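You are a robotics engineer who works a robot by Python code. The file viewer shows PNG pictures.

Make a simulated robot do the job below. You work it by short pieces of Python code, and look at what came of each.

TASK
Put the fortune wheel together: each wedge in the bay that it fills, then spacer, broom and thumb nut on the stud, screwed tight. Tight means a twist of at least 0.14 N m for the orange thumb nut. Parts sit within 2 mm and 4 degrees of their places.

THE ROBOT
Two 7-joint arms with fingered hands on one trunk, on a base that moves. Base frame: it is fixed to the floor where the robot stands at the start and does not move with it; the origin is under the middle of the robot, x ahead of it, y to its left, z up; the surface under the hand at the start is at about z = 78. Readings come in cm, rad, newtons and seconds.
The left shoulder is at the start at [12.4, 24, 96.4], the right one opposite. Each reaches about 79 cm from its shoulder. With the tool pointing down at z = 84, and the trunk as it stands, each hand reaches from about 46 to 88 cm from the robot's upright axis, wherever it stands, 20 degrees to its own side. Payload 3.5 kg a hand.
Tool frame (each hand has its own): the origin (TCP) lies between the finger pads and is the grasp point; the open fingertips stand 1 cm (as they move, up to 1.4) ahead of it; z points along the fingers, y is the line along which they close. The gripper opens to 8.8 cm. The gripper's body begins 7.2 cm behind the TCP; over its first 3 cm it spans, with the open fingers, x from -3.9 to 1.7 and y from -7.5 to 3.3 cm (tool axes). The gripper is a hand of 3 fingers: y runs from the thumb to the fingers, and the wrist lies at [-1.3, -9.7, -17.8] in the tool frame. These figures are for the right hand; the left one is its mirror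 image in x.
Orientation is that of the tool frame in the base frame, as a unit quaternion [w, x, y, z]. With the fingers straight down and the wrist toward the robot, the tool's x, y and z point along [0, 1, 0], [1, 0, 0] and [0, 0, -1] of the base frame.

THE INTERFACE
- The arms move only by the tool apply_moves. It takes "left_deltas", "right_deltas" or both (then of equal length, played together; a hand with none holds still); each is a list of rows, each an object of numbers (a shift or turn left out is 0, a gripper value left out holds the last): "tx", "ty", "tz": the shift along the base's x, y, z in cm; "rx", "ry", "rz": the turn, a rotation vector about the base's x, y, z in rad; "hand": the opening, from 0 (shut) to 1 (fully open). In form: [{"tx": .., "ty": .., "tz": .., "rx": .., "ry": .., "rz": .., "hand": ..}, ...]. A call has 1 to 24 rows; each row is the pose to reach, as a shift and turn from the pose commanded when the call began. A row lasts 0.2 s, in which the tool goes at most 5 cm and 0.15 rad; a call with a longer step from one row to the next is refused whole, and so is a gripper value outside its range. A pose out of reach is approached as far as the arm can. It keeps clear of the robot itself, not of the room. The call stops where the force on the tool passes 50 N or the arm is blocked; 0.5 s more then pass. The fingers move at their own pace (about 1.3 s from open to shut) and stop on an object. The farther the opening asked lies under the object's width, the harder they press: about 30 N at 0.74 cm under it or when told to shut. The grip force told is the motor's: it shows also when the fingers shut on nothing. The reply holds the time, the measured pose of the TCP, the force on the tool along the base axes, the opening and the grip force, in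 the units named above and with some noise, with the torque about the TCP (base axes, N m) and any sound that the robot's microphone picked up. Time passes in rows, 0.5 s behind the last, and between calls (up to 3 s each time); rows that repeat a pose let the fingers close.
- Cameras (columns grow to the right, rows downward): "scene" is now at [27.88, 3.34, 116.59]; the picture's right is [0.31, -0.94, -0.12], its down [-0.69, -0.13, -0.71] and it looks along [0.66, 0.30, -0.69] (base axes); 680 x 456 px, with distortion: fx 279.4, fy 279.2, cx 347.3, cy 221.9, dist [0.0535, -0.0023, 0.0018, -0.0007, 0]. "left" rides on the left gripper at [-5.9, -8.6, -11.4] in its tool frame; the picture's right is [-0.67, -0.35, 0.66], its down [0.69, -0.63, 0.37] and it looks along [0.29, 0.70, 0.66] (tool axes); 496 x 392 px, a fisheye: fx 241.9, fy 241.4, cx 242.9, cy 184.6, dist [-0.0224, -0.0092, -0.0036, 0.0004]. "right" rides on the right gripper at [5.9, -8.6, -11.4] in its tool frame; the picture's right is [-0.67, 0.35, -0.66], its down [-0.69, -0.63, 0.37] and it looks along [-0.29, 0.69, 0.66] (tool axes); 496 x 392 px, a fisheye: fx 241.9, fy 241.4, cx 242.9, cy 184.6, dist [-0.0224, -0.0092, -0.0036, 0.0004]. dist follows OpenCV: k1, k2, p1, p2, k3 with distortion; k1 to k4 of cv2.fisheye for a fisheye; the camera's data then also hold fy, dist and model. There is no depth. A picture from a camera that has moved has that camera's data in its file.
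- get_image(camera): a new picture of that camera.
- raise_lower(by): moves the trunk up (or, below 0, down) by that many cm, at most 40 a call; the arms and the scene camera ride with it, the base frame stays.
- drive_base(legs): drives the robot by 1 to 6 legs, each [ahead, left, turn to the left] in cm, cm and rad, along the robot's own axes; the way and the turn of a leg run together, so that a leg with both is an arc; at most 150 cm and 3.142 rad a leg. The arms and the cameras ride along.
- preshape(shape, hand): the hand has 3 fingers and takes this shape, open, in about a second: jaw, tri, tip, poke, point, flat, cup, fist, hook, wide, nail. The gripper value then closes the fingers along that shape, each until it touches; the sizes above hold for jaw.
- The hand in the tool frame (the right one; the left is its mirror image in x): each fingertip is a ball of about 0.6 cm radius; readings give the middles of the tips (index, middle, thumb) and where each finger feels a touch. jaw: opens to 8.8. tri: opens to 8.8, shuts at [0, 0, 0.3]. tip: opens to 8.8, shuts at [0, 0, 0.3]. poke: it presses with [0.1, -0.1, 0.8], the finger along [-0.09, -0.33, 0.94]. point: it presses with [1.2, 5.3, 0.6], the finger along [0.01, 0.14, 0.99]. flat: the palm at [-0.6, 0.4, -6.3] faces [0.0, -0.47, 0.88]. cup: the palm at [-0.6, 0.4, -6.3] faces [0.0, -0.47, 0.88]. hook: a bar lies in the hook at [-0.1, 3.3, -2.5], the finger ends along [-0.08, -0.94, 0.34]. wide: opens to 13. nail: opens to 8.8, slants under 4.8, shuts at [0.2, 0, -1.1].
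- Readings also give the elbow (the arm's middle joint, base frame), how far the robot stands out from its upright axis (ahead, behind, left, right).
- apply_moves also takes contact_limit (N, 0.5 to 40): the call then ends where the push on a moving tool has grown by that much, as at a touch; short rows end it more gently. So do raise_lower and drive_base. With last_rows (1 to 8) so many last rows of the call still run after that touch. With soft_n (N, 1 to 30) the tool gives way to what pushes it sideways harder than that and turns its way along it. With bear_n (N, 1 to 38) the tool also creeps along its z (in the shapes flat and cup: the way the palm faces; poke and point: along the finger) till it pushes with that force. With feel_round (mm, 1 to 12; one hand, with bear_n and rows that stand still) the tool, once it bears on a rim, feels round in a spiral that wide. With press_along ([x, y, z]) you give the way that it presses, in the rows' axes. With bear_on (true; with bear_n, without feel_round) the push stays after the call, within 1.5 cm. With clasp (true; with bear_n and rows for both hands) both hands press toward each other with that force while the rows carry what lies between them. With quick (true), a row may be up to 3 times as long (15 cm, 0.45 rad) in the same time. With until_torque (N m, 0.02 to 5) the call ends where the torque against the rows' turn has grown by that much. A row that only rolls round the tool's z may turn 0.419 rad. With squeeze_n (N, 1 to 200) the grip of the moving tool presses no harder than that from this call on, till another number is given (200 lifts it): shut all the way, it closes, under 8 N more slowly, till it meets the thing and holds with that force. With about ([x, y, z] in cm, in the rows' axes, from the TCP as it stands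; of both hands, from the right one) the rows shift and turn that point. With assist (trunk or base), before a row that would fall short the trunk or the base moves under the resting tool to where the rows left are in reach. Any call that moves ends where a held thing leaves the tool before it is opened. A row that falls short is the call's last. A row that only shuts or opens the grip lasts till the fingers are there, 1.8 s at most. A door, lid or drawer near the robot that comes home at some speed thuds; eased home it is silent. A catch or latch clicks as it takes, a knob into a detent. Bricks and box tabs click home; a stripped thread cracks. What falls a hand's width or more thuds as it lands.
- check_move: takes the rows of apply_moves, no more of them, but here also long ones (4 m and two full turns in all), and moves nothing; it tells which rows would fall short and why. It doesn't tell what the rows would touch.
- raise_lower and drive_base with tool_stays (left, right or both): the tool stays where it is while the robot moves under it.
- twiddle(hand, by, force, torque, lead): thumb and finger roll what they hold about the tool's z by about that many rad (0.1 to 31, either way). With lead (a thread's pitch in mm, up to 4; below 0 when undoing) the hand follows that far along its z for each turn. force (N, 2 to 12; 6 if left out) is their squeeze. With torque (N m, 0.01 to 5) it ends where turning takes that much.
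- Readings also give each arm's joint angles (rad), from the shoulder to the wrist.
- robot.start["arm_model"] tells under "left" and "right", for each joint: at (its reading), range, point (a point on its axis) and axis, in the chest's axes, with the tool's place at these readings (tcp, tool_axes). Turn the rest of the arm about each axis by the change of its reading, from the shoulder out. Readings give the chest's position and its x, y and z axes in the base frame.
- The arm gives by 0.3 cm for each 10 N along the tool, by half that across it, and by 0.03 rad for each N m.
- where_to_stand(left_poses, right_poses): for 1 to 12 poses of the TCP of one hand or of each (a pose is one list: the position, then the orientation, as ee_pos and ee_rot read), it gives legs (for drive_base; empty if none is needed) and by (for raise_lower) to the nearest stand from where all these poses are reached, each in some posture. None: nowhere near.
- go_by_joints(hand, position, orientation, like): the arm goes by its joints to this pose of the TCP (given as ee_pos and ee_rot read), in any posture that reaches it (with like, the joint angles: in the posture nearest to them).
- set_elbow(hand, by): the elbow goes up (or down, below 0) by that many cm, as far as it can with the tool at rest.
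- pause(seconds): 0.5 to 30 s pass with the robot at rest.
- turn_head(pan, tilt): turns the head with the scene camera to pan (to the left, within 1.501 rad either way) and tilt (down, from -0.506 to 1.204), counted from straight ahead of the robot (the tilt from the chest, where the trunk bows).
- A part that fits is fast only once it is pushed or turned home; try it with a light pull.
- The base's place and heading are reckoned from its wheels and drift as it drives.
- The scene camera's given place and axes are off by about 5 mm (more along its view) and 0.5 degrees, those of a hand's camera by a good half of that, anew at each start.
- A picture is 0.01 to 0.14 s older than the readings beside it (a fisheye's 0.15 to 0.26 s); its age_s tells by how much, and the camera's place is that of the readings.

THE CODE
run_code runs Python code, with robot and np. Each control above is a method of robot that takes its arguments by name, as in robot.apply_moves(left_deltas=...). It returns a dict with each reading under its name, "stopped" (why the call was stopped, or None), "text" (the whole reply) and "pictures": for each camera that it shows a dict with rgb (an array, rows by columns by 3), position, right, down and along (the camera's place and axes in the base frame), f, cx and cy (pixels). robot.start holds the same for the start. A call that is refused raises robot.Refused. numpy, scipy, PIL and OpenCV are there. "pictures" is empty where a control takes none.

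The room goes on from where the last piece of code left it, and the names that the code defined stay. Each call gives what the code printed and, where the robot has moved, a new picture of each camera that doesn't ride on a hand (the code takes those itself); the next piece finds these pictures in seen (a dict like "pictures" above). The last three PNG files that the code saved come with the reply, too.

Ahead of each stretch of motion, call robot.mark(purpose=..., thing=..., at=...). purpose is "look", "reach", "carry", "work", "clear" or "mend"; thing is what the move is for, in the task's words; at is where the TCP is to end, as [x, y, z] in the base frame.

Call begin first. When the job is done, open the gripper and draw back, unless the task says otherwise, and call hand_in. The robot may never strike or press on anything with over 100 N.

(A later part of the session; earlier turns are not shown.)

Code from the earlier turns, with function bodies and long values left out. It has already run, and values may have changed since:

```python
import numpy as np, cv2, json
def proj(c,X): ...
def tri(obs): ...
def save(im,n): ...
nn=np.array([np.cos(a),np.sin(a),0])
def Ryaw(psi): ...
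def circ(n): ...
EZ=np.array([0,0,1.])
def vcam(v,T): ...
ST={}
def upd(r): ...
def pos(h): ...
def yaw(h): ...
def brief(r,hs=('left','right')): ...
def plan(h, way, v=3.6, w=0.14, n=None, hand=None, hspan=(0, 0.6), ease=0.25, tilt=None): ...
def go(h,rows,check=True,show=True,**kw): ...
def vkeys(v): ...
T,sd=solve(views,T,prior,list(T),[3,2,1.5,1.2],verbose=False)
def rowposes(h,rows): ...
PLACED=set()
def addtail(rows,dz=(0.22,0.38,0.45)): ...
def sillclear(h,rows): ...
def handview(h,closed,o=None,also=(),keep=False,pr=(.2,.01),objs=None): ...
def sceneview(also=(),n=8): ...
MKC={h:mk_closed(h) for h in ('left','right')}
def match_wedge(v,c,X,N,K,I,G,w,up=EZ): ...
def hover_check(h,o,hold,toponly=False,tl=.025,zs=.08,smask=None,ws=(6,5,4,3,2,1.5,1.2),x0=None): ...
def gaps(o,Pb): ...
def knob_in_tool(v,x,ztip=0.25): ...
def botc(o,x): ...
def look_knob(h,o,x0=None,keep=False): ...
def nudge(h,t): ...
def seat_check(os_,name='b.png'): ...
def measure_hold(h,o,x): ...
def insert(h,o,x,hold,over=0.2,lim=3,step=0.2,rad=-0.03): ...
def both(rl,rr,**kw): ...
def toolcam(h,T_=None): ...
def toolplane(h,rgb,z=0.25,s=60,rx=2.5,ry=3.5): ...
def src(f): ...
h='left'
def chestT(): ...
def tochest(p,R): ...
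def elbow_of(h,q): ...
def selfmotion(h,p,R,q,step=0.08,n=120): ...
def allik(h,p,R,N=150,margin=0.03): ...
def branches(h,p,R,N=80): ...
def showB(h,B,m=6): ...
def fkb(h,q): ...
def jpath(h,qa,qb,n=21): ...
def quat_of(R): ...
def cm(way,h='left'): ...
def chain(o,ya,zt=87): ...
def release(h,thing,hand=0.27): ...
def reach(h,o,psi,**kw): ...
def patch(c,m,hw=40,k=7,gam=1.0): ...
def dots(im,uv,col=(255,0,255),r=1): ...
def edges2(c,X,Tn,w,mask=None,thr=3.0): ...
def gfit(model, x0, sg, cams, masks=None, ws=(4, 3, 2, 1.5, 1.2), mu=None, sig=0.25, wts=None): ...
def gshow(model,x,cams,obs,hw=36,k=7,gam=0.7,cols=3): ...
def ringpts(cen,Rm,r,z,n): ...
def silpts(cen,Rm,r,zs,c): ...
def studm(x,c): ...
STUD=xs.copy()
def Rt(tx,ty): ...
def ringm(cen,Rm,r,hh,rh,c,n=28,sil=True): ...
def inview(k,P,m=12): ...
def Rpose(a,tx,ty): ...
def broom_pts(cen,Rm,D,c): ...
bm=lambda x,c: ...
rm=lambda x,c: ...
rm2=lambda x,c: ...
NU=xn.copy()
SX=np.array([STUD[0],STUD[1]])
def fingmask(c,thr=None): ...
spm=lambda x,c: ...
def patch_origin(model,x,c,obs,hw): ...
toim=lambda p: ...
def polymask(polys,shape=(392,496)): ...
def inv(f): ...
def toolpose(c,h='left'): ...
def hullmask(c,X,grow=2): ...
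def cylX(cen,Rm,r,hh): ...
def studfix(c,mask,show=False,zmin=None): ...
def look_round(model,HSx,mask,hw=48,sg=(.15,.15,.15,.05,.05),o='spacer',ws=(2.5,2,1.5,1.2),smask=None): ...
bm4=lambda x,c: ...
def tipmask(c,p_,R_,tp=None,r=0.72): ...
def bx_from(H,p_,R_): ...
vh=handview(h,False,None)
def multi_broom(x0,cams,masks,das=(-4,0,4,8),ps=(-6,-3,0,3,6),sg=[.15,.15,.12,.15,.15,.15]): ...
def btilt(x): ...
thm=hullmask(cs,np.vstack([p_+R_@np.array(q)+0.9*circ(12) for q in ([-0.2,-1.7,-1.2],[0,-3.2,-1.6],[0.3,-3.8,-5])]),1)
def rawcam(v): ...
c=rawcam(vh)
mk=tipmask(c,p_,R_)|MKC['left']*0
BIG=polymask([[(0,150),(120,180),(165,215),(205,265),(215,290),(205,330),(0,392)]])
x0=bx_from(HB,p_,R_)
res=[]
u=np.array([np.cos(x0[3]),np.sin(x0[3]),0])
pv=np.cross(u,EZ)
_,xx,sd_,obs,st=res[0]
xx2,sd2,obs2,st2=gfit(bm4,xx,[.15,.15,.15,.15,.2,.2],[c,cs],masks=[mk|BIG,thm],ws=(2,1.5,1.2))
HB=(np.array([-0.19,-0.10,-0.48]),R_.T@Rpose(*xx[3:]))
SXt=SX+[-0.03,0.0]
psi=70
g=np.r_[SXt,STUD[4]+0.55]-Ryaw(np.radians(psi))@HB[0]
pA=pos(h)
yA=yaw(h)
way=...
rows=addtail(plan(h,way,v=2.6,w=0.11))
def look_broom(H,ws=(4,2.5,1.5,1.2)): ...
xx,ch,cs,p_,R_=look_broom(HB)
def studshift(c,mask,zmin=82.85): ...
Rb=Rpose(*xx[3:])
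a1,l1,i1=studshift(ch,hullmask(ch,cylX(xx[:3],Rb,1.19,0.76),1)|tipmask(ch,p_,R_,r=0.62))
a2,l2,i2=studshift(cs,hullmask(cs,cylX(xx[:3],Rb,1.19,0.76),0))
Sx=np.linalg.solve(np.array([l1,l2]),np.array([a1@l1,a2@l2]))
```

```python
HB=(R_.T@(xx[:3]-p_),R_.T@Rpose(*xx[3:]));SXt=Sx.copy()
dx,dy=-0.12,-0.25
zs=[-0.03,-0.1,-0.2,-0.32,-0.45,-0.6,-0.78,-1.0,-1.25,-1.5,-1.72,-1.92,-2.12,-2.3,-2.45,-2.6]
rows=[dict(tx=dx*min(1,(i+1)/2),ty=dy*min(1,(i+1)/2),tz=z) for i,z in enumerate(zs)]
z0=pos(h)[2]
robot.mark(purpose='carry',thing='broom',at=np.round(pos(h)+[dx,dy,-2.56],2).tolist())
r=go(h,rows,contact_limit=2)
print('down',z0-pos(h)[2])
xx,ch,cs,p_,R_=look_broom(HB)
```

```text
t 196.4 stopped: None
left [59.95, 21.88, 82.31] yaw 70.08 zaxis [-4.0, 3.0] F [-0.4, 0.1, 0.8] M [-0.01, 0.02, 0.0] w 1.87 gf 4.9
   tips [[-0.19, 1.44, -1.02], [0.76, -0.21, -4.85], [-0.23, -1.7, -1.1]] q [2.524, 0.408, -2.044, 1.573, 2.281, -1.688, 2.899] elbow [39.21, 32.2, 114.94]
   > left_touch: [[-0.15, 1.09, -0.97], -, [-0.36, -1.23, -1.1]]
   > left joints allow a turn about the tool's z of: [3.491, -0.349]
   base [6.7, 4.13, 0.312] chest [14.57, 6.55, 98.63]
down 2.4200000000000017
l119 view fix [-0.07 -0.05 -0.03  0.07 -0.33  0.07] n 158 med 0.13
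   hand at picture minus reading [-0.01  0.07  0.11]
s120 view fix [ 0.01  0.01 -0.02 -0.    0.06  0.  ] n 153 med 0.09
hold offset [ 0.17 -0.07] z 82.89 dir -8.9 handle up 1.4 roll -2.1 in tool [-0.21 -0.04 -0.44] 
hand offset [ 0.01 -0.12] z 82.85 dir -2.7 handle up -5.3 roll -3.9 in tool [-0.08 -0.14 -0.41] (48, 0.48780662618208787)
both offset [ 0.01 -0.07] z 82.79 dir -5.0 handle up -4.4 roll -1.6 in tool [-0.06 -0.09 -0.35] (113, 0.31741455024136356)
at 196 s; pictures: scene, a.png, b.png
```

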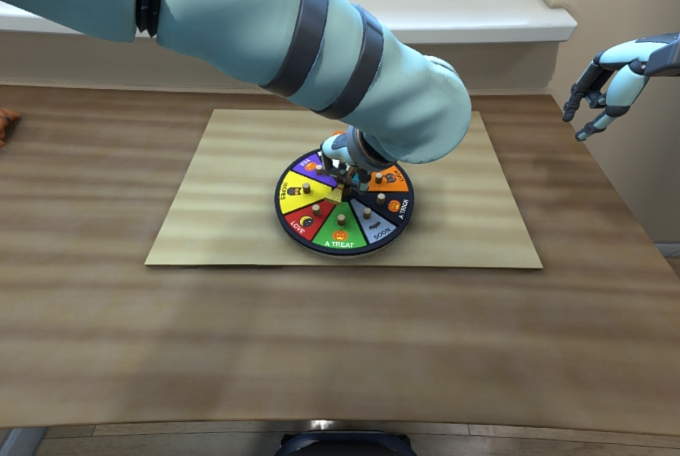

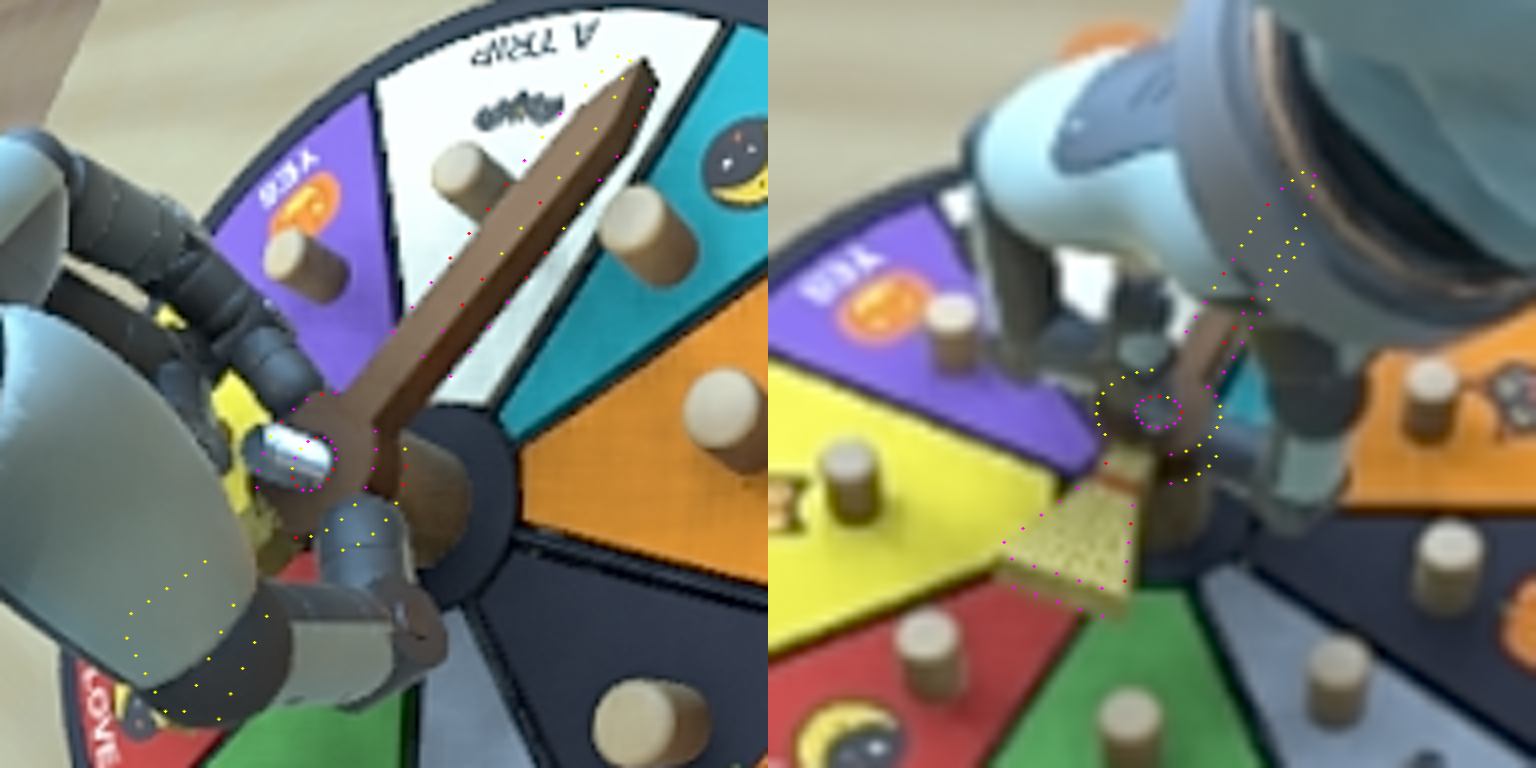

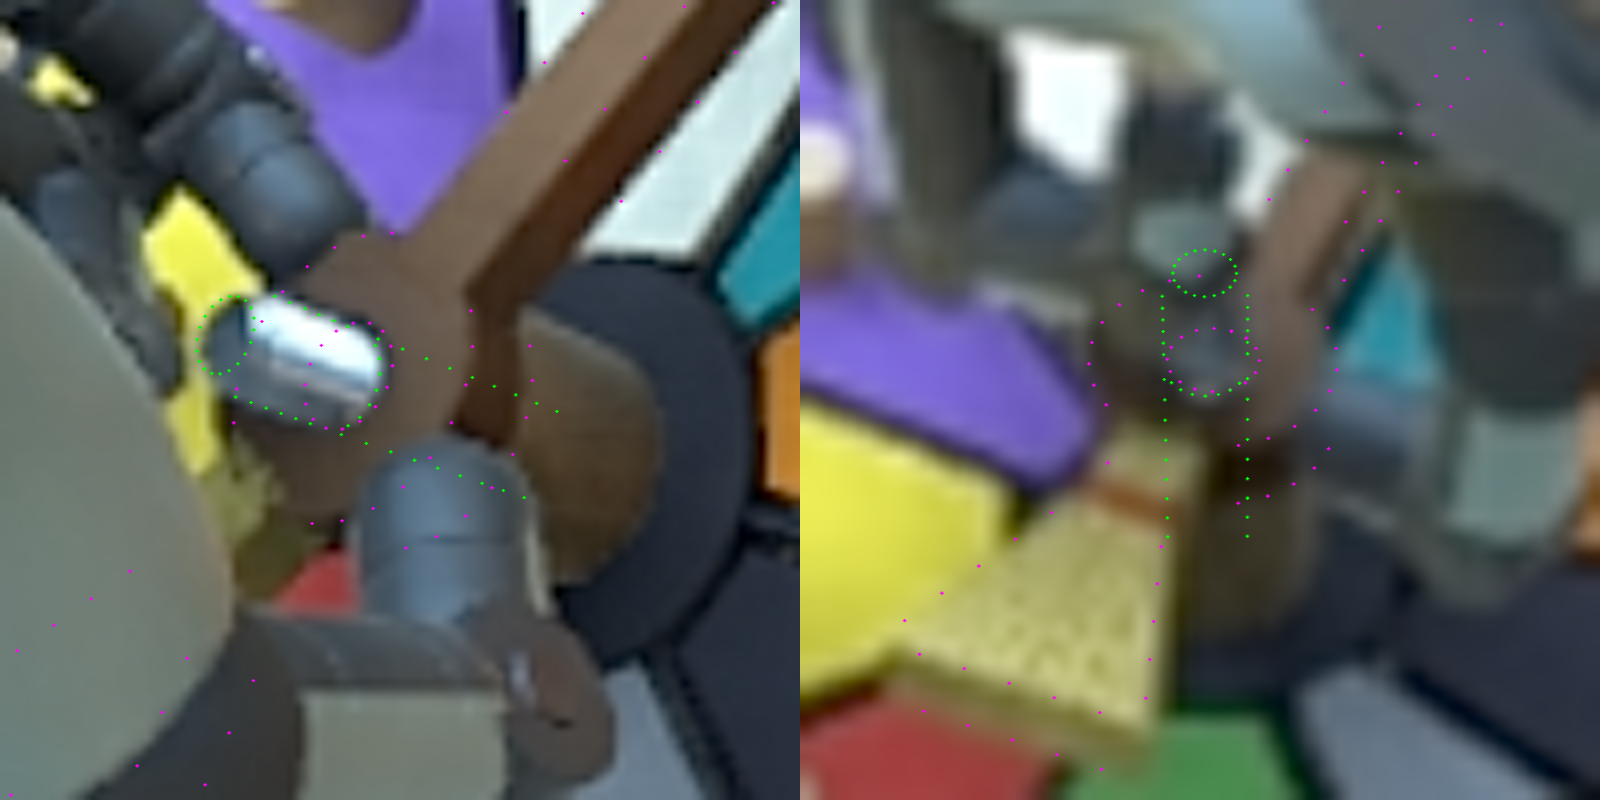

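```python
robot.mark(purpose='clear',thing='broom',at=pos(h).round(2).tolist())
r=go(h,[dict(hand=0.38)],show=False);print(r['left_grip_width'],r['left_fingertips'],[l for l in r['text'].split('\n') if 'left_touch' in l])
vh=handview(h,False,None);ch=vcam(vh,T)
save(patch(ch,proj(ch,np.r_[SXt,83.4])+[30,-30],96,5,0.7)[0],'b.png')
if r['left_grip_width']>2.9:
    pA=pos(h);yA=yaw(h);g=np.array([NU[0]-0.6,NU[1]-0.2,84.3]);psi=76
    way=[(pA+[0,0,2.3],yA),(pA+[2.5,1.0,3.7],yA+1),(np.r_[pA[:2]+(g[:2]-pA[:2])*0.65,85.9],yA+(psi-yA)*0.65),(g,psi)]
    rows=plan(h,way,v=3.0);print(len(rows),sillclear(h,rows))
    robot.mark(purpose='reach',thing='orange thumb nut',at=[round(NU[0],2),round(NU[1],2),79.95])
    r=go(h,rows)
    if r is not None:
        r=upd(robot.preshape(shape='tip',hand='left'));brief(r,('left',))
        vs=sceneview();cs=vcam(vs,T)
        save(patch(cs,proj(cs,np.r_[SXt,83]),80,6,0.8)[0],'a.png')
```

```text
3.3 [[-0.16, 2.13, -1.07], [0.79, -0.34, -4.13], [-0.09, -2.35, -1.13]] ['left_touch: [-, [0.25, 0.09, -2.3], -]']
l121 view fix [ 0.07 -0.04  0.01  0.16 -0.19  0.02] n 157 med 0.15
   hand at picture minus reading [ 0.07  0.01 -0.02]
9 80.9
t 200.1 stopped: None
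left [72.55, 27.07, 83.98] yaw 75.64 zaxis [-3.0, -6.0] F [-0.2, -0.9, 0.7] M [0.02, 0.02, 0.0] w 3.33 gf 0.1
   tips [[-0.16, 2.13, -1.07], [0.69, -0.33, -3.99], [-0.09, -2.35, -1.13]] q [2.285, 0.227, -2.018, 0.733, 2.316, -1.847, 2.48] elbow [42.4, 29.51, 107.06]
   > left joints allow a turn about the tool's z of: [2.618, 0.0]
   base [6.7, 4.12, 0.312] chest [14.75, 6.66, 98.59]
t 201.0 stopped: None
left [72.56, 27.06, 84.0] yaw 75.64 zaxis [-1.0, -4.0] F [0.4, 0.6, -0.7] M [0.05, 0.0, -0.02] w 7.77 gf 0.2
   tips [[0.05, 4.72, 0.15], [0.69, -0.33, -3.99], [-0.2, -4.95, 0.22]] q [2.286, 0.227, -2.018, 0.737, 2.314, -1.845, 2.482] elbow [42.4, 29.51, 107.06]
   base [6.7, 4.12, 0.312] chest [14.75, 6.66, 98.59]
s122 view fix [ 0.02  0.   -0.02 -0.02  0.07  0.02] n 187 med 0.10
at 201 s; pictures: scene, b.png, a.png
```

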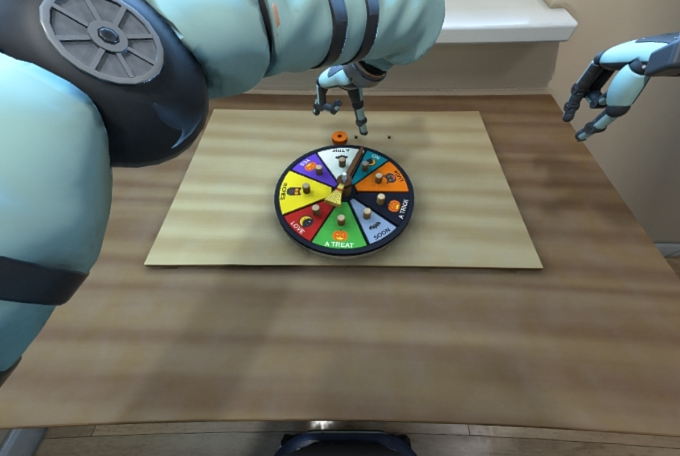

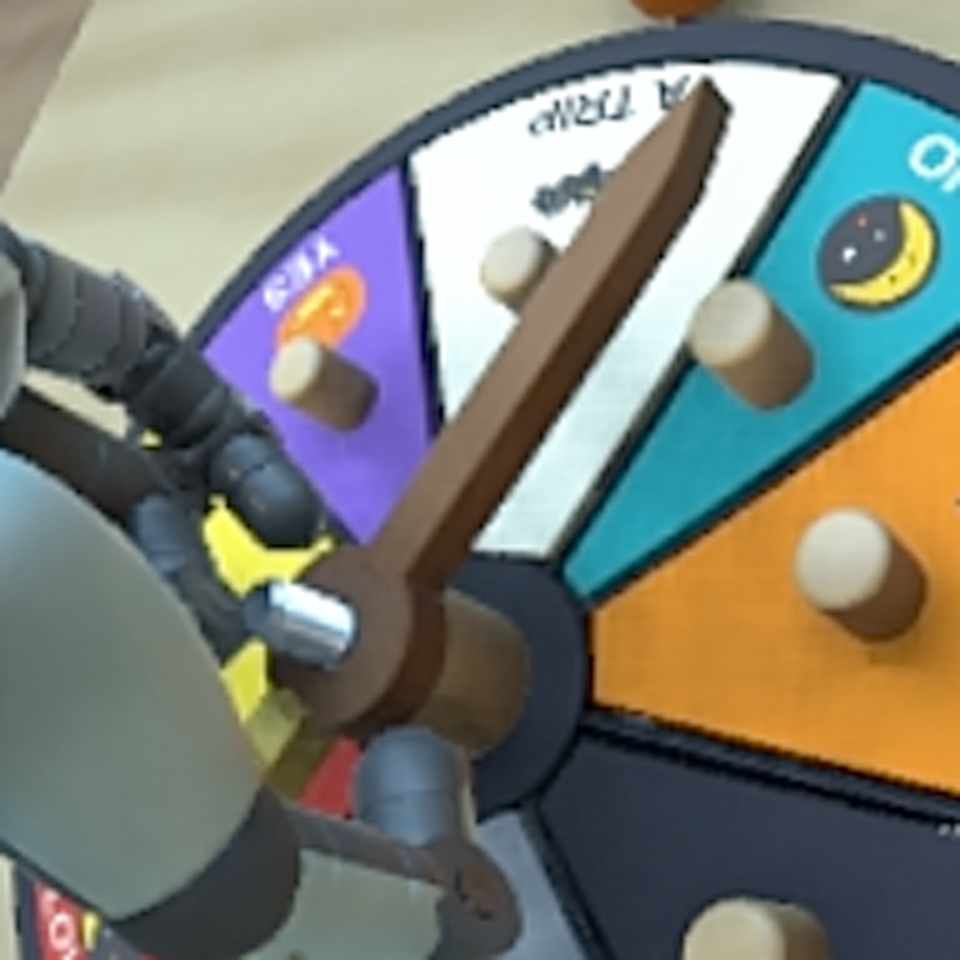

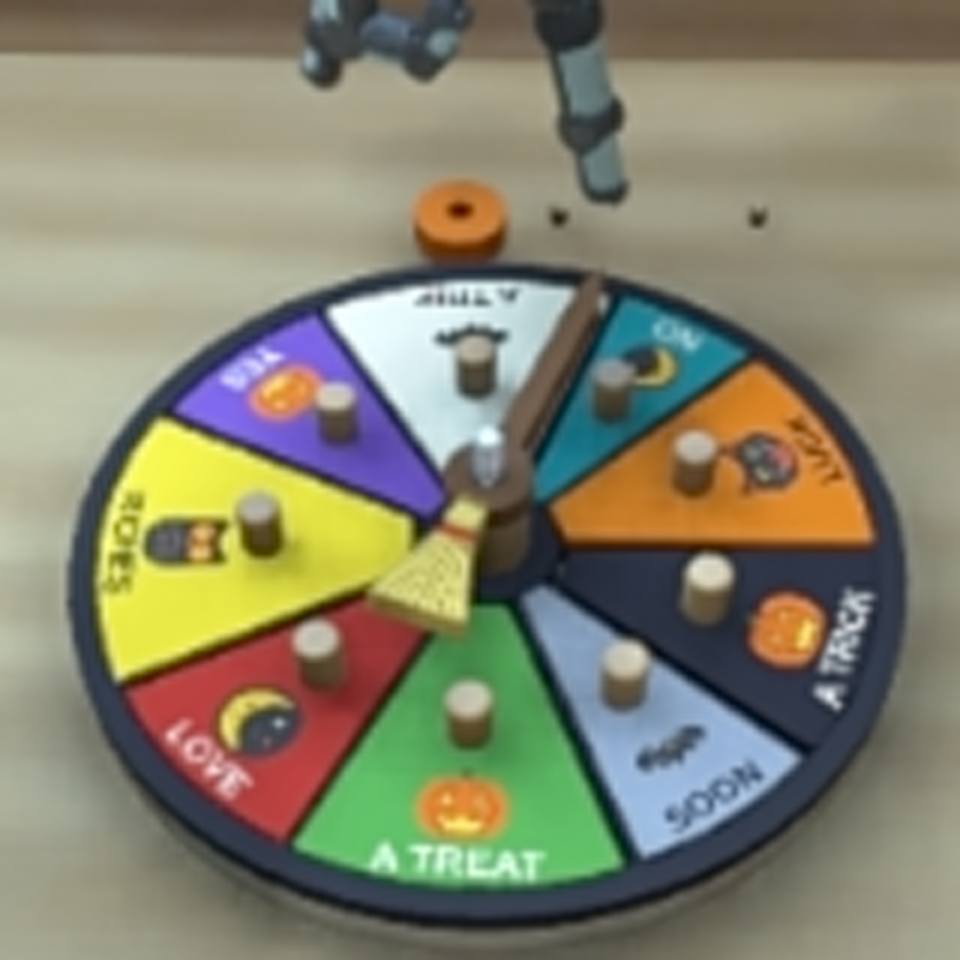

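```python
p0_,R0_=toolpose(ch)
mk=tipmask(ch,p0_,R0_,tp=np.array([[-0.16,2.13,-1.07],[0,0,0],[-0.09,-2.35,-1.13]]))|BIG|hullmask(ch,cylX(np.r_[SXt,83.5],np.eye(3),0.4,1.3),1)
x0=np.r_[SXt,82.68,np.radians(-4),0,0]
xB,sd_,obs,st=multi_broom(x0,[ch,cs],[mk,hullmask(cs,cylX(np.r_[SXt,83.5],np.eye(3),0.4,1.3),0)],das=(-4,0,4),ps=(-2,0,2))
print('broom',np.round(xB[:2]-SXt,2),'z %.2f'%xB[2],btilt(xB),st)
save(gshow(bm4,xB,[ch,cs],obs,hw=96,k=4),'b.png')
psi=72;g=np.r_[NU[:2],79.97]-Ryaw(np.radians(psi))@np.array([-0.05,0.0,0])
pA=pos(h)
way=[(g+[0,0,2.4],psi),(g+[0,0,0.45],psi)]
rows=addtail(plan(h,way,v=1.1))
for rw in rows: rw['hand']=0.46
print(len(rows),[round(rw['tz'],1) for rw in rows])
robot.mark(purpose='reach',thing='orange thumb nut',at=np.round(g,2).tolist())
r=go(h,rows,contact_limit=4)
NH=NU[3]-NU[5];NC=NU[5]-T['zb']
def num(x,c):
    Rm=Rt(x[3],x[4]);return ringm(np.array(x[:3])+NC*Rm[:,2],Rm,NU[2],NH,NU[4],c)
if r is not None:
    vh=handview(h,False,'nut');c=rawcam(vh);p_,R_=toolpose(c)
    xx,sd_,obs,st=gfit(num,[NU[0],NU[1],T['zb'],0,0],[.3,.3,.03,.005,.005],[c],ws=(4,3,2,1.5,1.2))
    print(xx,st,'in tool',R_.T@(xx[:3]-p_));save(gshow(num,xx,[c],obs,hw=60,k=8),'a.png')
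```

```text
[123, 121, 121, 120, 119, 86]
broom [ 0.01 -0.06] z 82.72 dir -3.8 handle up -0.0 roll -0.5 (141, 0.17848486313245998)
9 [-0.3, -0.9, -2.0, -2.8, -3.3, -3.6, -3.9, -4.0, -4.0]
t 204.6 stopped: None
left [73.19, 27.2, 79.95] yaw 72.28 zaxis [1.0, 4.0] F [-0.5, 0.5, 0.9] M [0.02, 0.04, 0.01] w 4.0 gf 0.0
   tips [[-0.02, 2.72, 0.3], [0.69, -0.33, -3.99], [0.05, -2.71, 0.25]] q [2.218, 0.216, -2.023, 0.747, 2.204, -1.737, 2.431] elbow [42.73, 29.46, 104.51]
   > left joints allow a turn about the tool's z of: [2.443, 0.0]
   base [6.7, 4.12, 0.312] chest [14.75, 6.66, 98.59]
l123 view fix [ 0.01 -0.06 -0.    0.06 -0.01 -0.21] n 60 med 0.09
   hand at picture minus reading [0.07 0.02 0.01]
[73.12 27.2  78.72  0.    0.  ] (56, 0.17180703027444816) in tool [ 0.05 -0.1   1.24]
at 205 s; pictures: scene, b.png, a.png
```

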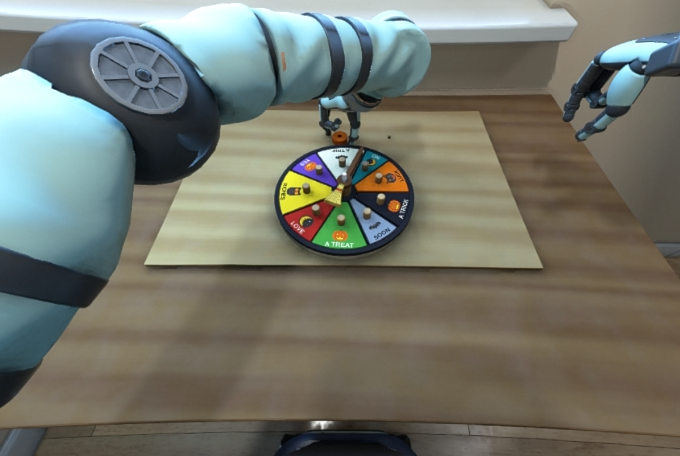

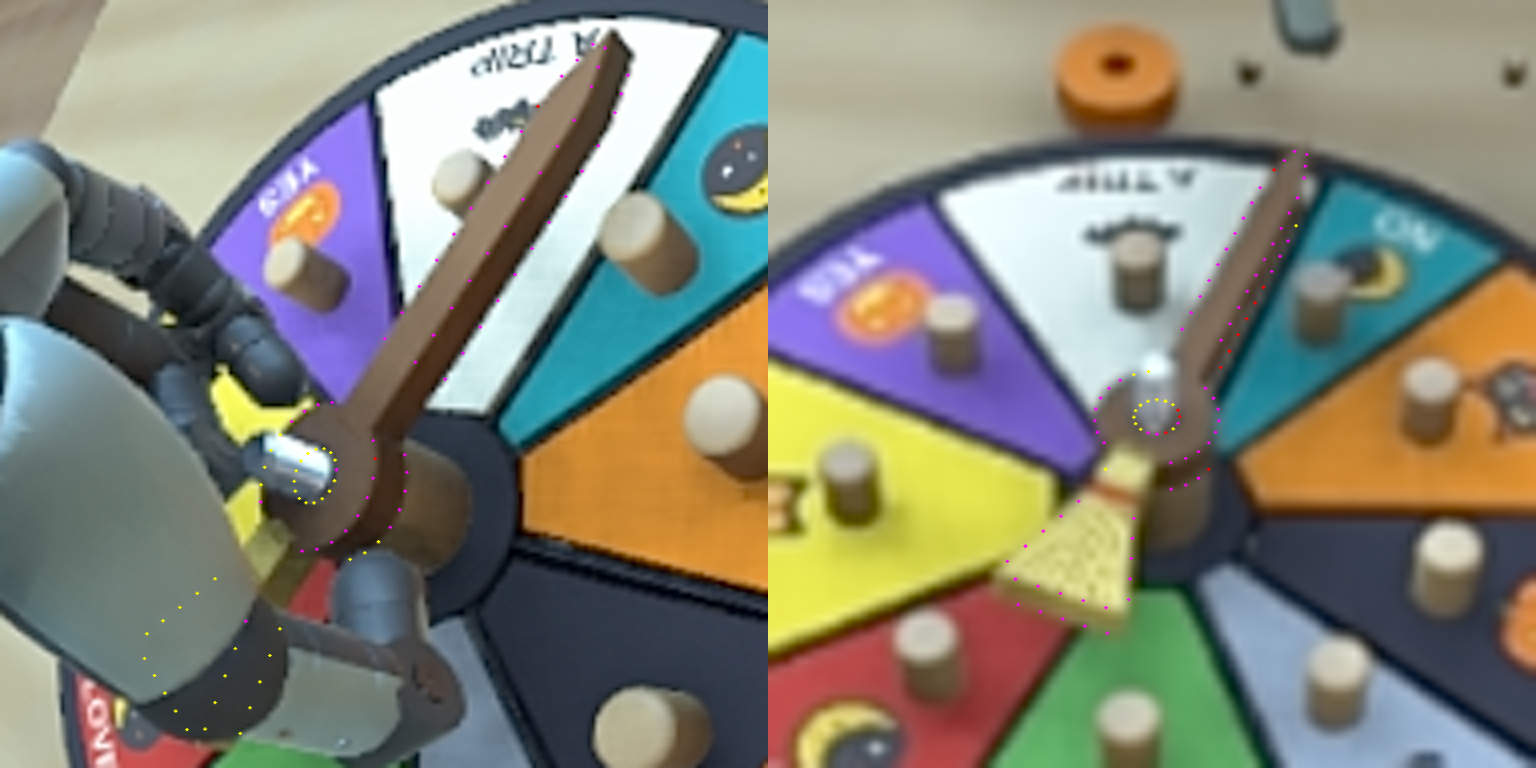

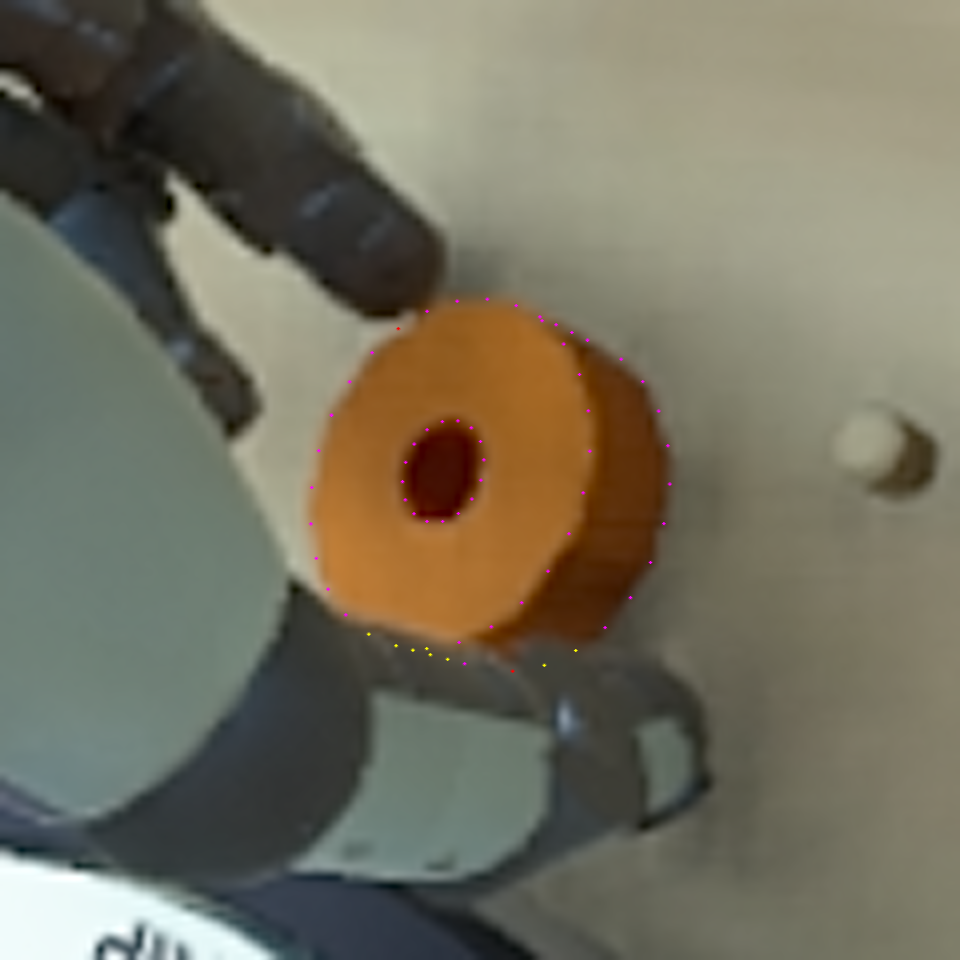

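```python
robot.mark(purpose='reach',thing='orange thumb nut',at=pos(h).round(2).tolist())
r=go(h,[dict(hand=0.0)],squeeze_n=7)
vh=handview(h,True,'nut');c=rawcam(vh);p_,R_=toolpose(c)
def tipmask2(c,p_,R_,tp=None):
    tp=np.array(ST['left_fingertips']) if tp is None else tp
    S=np.vstack([circ(12),circ(12)[:,[2,0,1]],circ(12)[:,[0,2,1]]]);t=tp[2]
    return hullmask(c,np.vstack([p_+R_@t+0.68*S,p_+R_@(t+[0.05,-0.5,-1.2])+0.85*S,p_+R_@(t+[0.2,-1.0,-3.0])+0.85*S]),1)|BIG
mk=tipmask2(c,p_,R_)
res=[]
for dy in (-0.2,0,0.2):
    x0=xx.copy();x0[:3]+=R_@np.array([0,dy,0])
    x1,sd_,obs,st=gfit(num,x0,[.3,.3,.1,.04,.04],[c],masks=[mk],ws=(3,2,1.5,1.2));P,n_,ok,vis=obs[0]
    res.append((int((ok&(np.abs(((proj(c,num(x1,c)[0])-P)*n_).sum(1))<0.4)).sum()),x1,obs,st))
res.sort(key=lambda b:-b[0]);_,xx,obs,st=res[0]
HN=(R_.T@(xx[:3]-p_),R_.T@Rt(*xx[3:])[:,2]);print([q[0] for q in res],xx,np.degrees(xx[3:]),st,'in tool',HN)
save(gshow(num,xx,[c],obs,hw=60,k=8),'a.png')
```

```text
t 206.1 stopped: None
left [73.2, 27.18, 79.95] yaw 72.28 zaxis [1.0, 4.0] F [0.0, 0.6, -0.1] M [-0.01, -0.03, -0.02] w 2.24 gf 7.1
   tips [[0.01, 1.71, 0.36], [0.75, -0.32, -4.37], [0.03, -1.85, 0.16]] q [2.218, 0.215, -2.023, 0.745, 2.204, -1.738, 2.431] elbow [42.68, 29.9, 104.63]
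   > left_mean force: [-0.01, -0.06, 0.2]
   > left_touch: [[-0.02, 1.24, 0.3], -, [0.1, -1.48, 0.26]]
   > right_mean force: [-0.02, 0.02, -0.2]
   > left joints allow a turn about the tool's z of: [2.443, 0.0]
   base [6.7, 4.12, 0.312] chest [14.75, 6.66, 98.58]
l124 view fix [-0.05  0.02  0.01  0.04 -0.03 -0.1 ] n 64 med 0.10
   hand at picture minus reading [-0.04  0.03  0.03]
[39, 39, 39] [73.22 27.14 78.72 -0.01  0.01] [-0.4   0.31] (46, 0.1689406563371133) in tool (array([-0.04, -0.11,  1.24]), array([-0.  ,  0.01, -1.  ]))
at 206 s; pictures: scene, a.png
```

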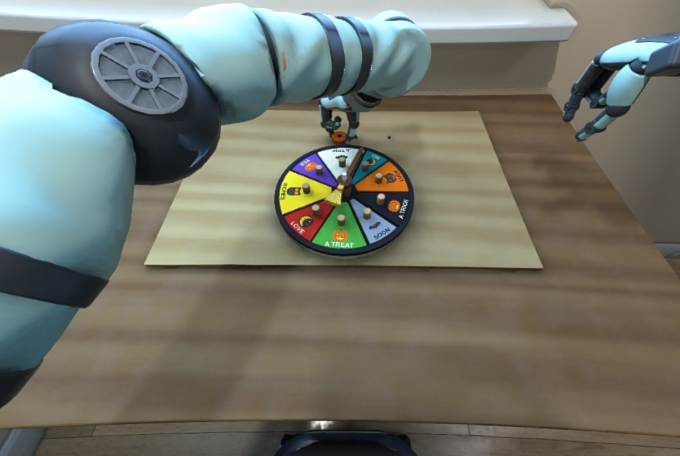

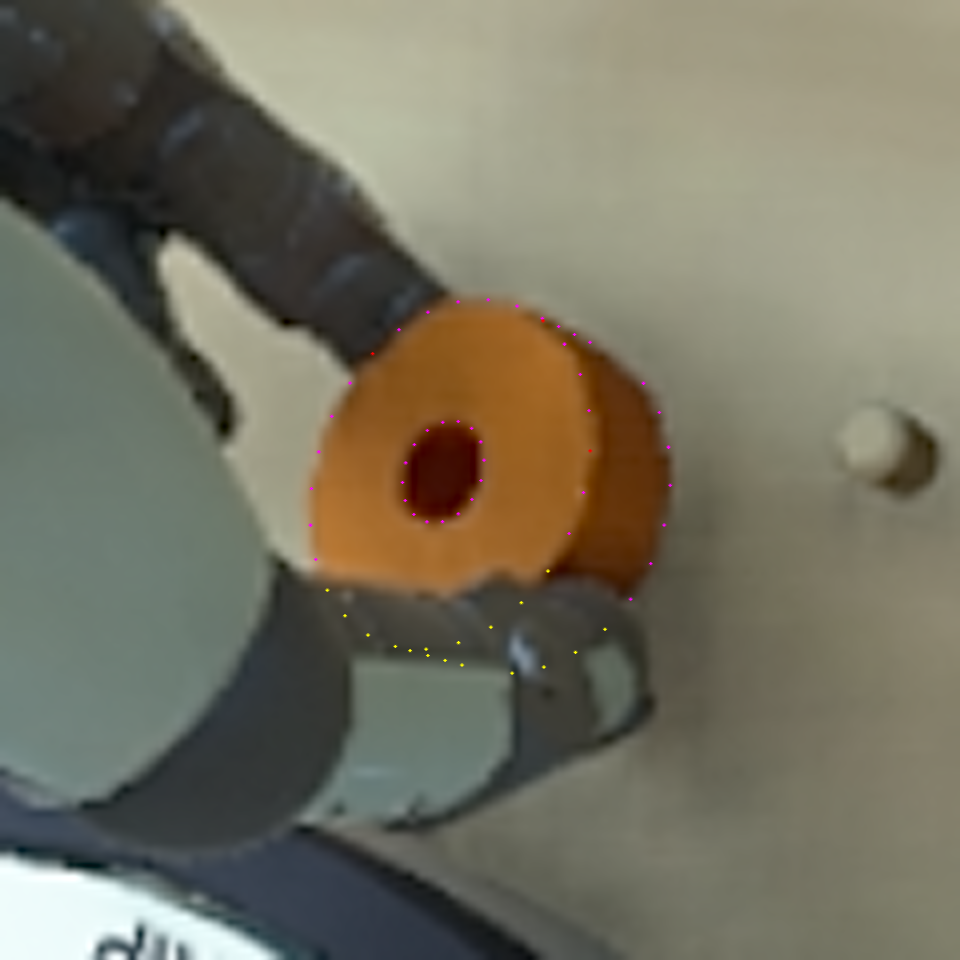

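```python
PLACED.add('nut')
psi=72;g=np.r_[SXt,STUD[4]+0.5]-Ryaw(np.radians(psi))@HN[0]
pA=pos(h);yA=yaw(h)
way=[(pA+[0,0,2.4],yA),(np.r_[pA[:2]+(g[:2]-pA[:2])*0.3,85.7],psi),(np.r_[pA[:2]+(g[:2]-pA[:2])*0.82,g[2]+0.85],psi),(g+[0,0,0.45],psi)]
rows=addtail(plan(h,way,v=2.8))
for p,R in rowposes(h,rows): b=p+R@HN[0];print(np.round(b,1),round(float(np.hypot(*(b[:2]-SXt))),1))
robot.mark(purpose='carry',thing='orange thumb nut',at=np.round(g,2).tolist())
r=go(h,rows)
def look_nut(H=None,x0=None,sgz=0.06,stud=True,ws=(3,2,1.5,1.2)):
    vh=handview(h,True,None);vs=sceneview();ch,cs=vcam(vh,T),vcam(vs,T);p_,R_=toolpose(ch)
    if x0 is None: b=p_+R_@H[0];ax=R_@H[1];x0=np.array([*b,-ax[1],ax[0]])
    mk=tipmask2(ch,p_,R_);tp=np.array(ST['left_fingertips'])
    sm=hullmask(cs,np.vstack([p_+R_@np.array(q)+0.65*circ(12) for q in (tp[2],tp[2]+[0,-1,-3])]),0)|hullmask(cs,np.vstack([p_+R_@np.array(q)+0.6*circ(12) for q in (tp[0],tp[0]+[0,1.2,-3])]),0)
    x1,sd1,obs1,st1=gfit(num,x0,[.12,.12,sgz,.05,.05],[ch],masks=[mk],ws=ws)
    x2,sd2,obs2,st2=gfit(num,x1,[.15,.15,.2,.05,.05],[ch,cs],masks=[mk,sm],ws=(2.5,2,1.5,1.2))
    for nm,x,st in (('guess',x0,''),('hand',x1,st1),('both',x2,st2)): print(nm,'offset',np.round(x[:2]-SXt,3),'z %.2f'%x[2],'tilt',np.round(np.degrees(x[3:]),1),'in tool',np.round(R_.T@(x[:3]-p_),2),st)
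    i1,f1=patch(ch,proj(ch,x2[:3]),50,8,0.7);i2,f2=patch(cs,proj(cs,x2[:3]),25,16,0.7)
    for im,f,c,ob in ((i1,f1,ch,obs2[0]),(i2,f2,cs,obs2[1])):
        X,_,vis=num(x2,c);dots(im,f(proj(c,X[ob[2]])));dots(im,f(proj(c,X[vis&~ob[2]])),(255,255,0))
        if stud: X,_,vis=studm(np.r_[SXt,STUD[2:]],c);dots(im,f(proj(c,X[vis&(X[:,2]>83.4)])),(0,255,0))
    save(np.hstack([i1,i2]),'a.png')
    return x2,ch,cs,p_,R_
xx,ch,cs,p_,R_=look_nut(HN)
```

```text
[73.2 27.1 78.7] 14.3
[73.2 27.1 79.4] 14.3
[73.2 27.1 80.9] 14.3
[72.3 26.7 82.7] 13.3
[70.  25.8 84.1] 10.8
[67.5 24.8 85.1] 8.1
[65.  23.8 85.8] 5.5
[63.  23.  86.1] 3.3
[61.5 22.4 86.1] 1.6
[60.4 22.  85.9] 0.5
[59.9 21.8 85.7] 0.0
[59.9 21.8 85.5] 0.0
[59.9 21.8 85.3] 0.0
[59.9 21.8 85.3] 0.0
t 209.7 stopped: None
left [59.87, 22.07, 86.76] yaw 72.28 zaxis [0.0, 2.0] F [0.0, -0.1, -0.1] M [0.02, 0.02, -0.01] w 2.22 gf 6.7
   tips [[-0.04, 1.6, 0.26], [0.77, -0.2, -4.91], [0.03, -1.85, 0.16]] q [2.632, 0.44, -2.051, 1.552, 2.41, -1.749, 2.866] elbow [37.06, 31.69, 117.31]
   > left_touch: [[-0.01, 1.35, 0.34], -, [0.02, -1.52, 0.29]]
   > left joints allow a turn about the tool's z of: [3.316, -0.349]
   base [6.7, 4.12, 0.312] chest [14.9, 6.67, 98.17]
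l125 view fix [ 0.08  0.08  0.12 -0.25  0.    0.11] n 125 med 0.10
   hand at picture minus reading [-0.06 -0.01 -0.17]
s126 view fix [ 0.02  0.01 -0.02 -0.01  0.05  0.  ] n 180 med 0.09
guess offset [-0.2   0.18] z 85.42 tilt [-0.4  0.4] in tool [-0.04 -0.11  1.24] 
hand offset [-0.18  0.18] z 85.43 tilt [-0.3  0.9] in tool [-0.05 -0.1   1.23] (46, 0.2300092563796633)
both offset [-0.15 -0.  ] z 85.60 tilt [-2.3  1.2] in tool [-0.14 -0.27  1.06] (86, 0.2258312036674956)
at 210 s; pictures: scene, a.png
```

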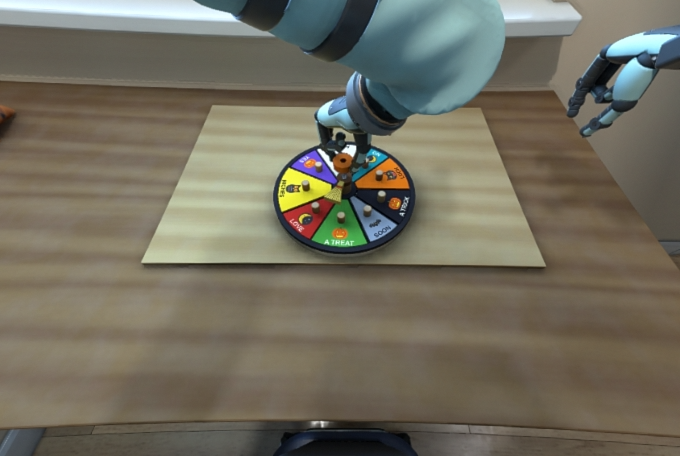

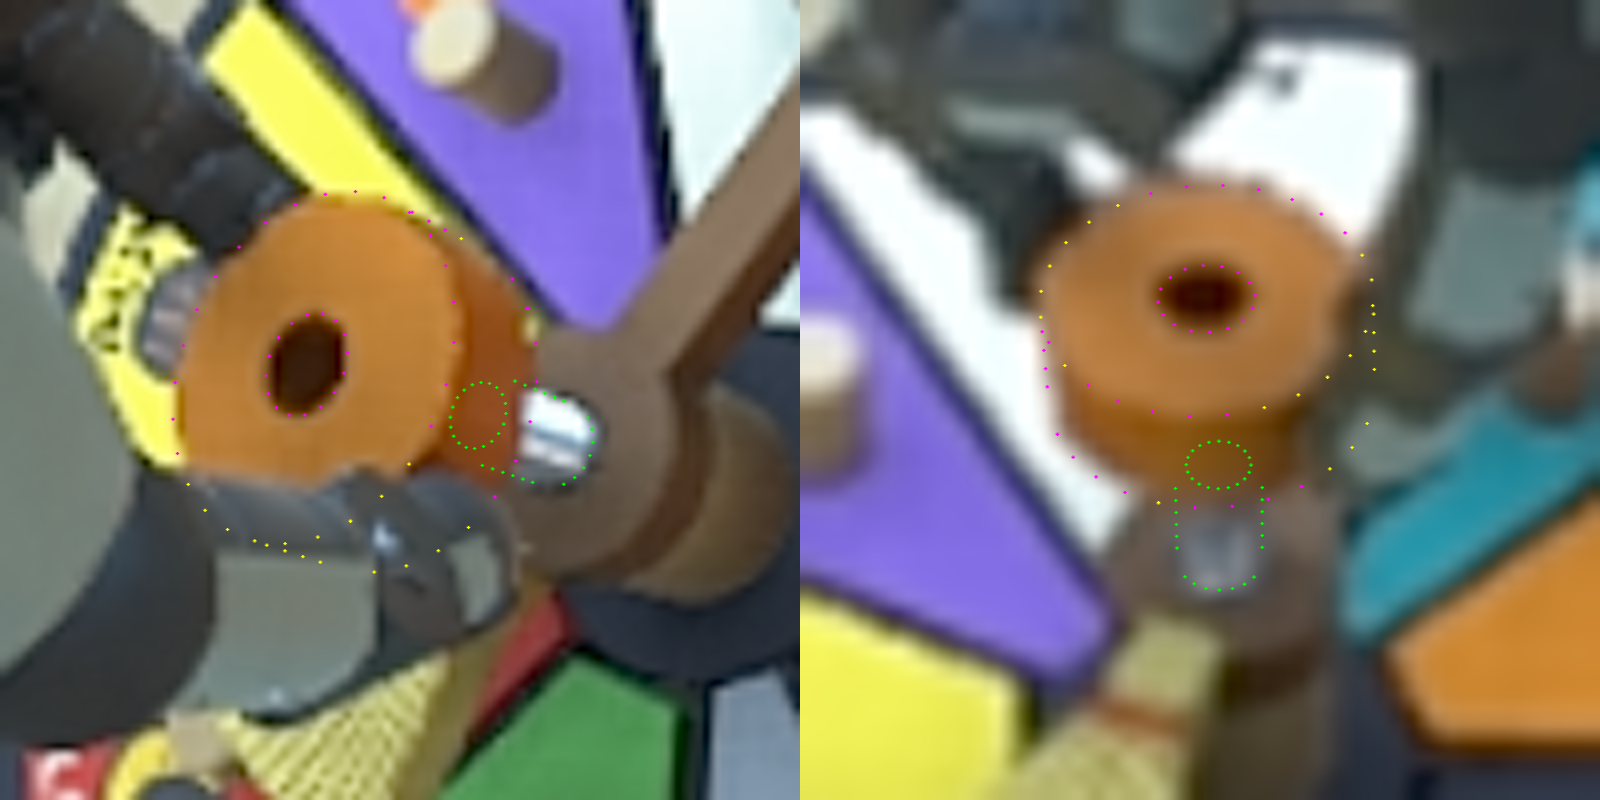

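```python
def darkcen(c,uv,rad):
    im=np.asarray(c['rgb'],np.float32)[...,0];uv=np.array(uv,float)
    for it in range(4):
        Y,X=np.mgrid[:im.shape[0],:im.shape[1]];d=np.hypot(X-uv[0],Y-uv[1]);bg=np.median(im[(d>rad)&(d<rad+1.5)]);w=np.clip(bg*0.85-im,0,None)*(d<=rad)
        uv=np.array([(w*X).sum(),(w*Y).sum()])/w.sum()
    return uv
top_=xx[:3]+[0,0,NC+NH]
u1=darkcen(ch,proj(ch,top_),9);u2=darkcen(cs,proj(cs,top_),4.3)
P,e=tri([(ch,u1),(cs,u2)]);print('hole tri',np.round(P[:2]-SXt,3),'bottom z %.2f'%(P[2]-NC-NH),e)
mk=tipmask2(ch,p_,R_)
x3,sd3,obs3,st3=gfit(num,np.r_[P[:2],P[2]-NC-NH,0,0],[.2,.2,.2,.006,.006],[ch,cs],masks=[mk,None],ws=(1.5,1.2));print(np.round(x3[:2]-SXt,3),x3[2],st3)
def studshift2(c,mask):
    def m_(x,c):
        X,Tn,vis=studm(np.r_[x,STUD[2:]],c);return X,Tn,vis&(X[:,2]>83.45)
    x,sd,obs,st=gfit(m_,SXt,[.06,.06],[c],masks=[mask],ws=(2,1.5,1.2))
    d=c['position'][:2]-x;d/=np.linalg.norm(d);lat=np.array([-d[1],d[0]])
    print('  stud shift',np.round(x-SXt,3),'lateral %.3f'%((x-SXt)@lat),np.round(lat,2),st);return x,lat,gshow(m_,x,[c],obs,hw=24,k=16)
NX=cylX(x3[:3]+[0,0,NC],np.eye(3),NU[2],NH)
a1,l1,i1=studshift2(ch,hullmask(ch,NX,1));a2,l2,i2=studshift2(cs,hullmask(cs,NX,0))
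Sx=np.linalg.solve(np.array([l1,l2]),np.array([a1@l1,a2@l2]));print('stud by laterals',Sx-SXt,'nut offset',x3[:2]-Sx,P[:2]-Sx)
save(np.vstack([np.hstack([i1,i2]),gshow(num,x3,[ch,cs],obs3,hw=48,k=8)]),'a.png')
```

```text
hole tri [-0.13  0.07] bottom z 85.60 [[-0.2, -0.2], [0.1, 0.1]]
[-0.13  0.04] 85.59715745503503 (101, 0.29861430503656006)
  stud shift [-0.01  0.03] lateral -0.005 [0.96 0.28] (10, 0.11245791379796409)
  stud shift [-0.01 -0.01] lateral 0.007 [ 0.33 -0.95] (15, 0.17673344952941913)
stud by laterals [-0.   -0.01] nut offset [-0.12  0.05] [-0.13  0.08]
at 210 s; pictures: a.png
```

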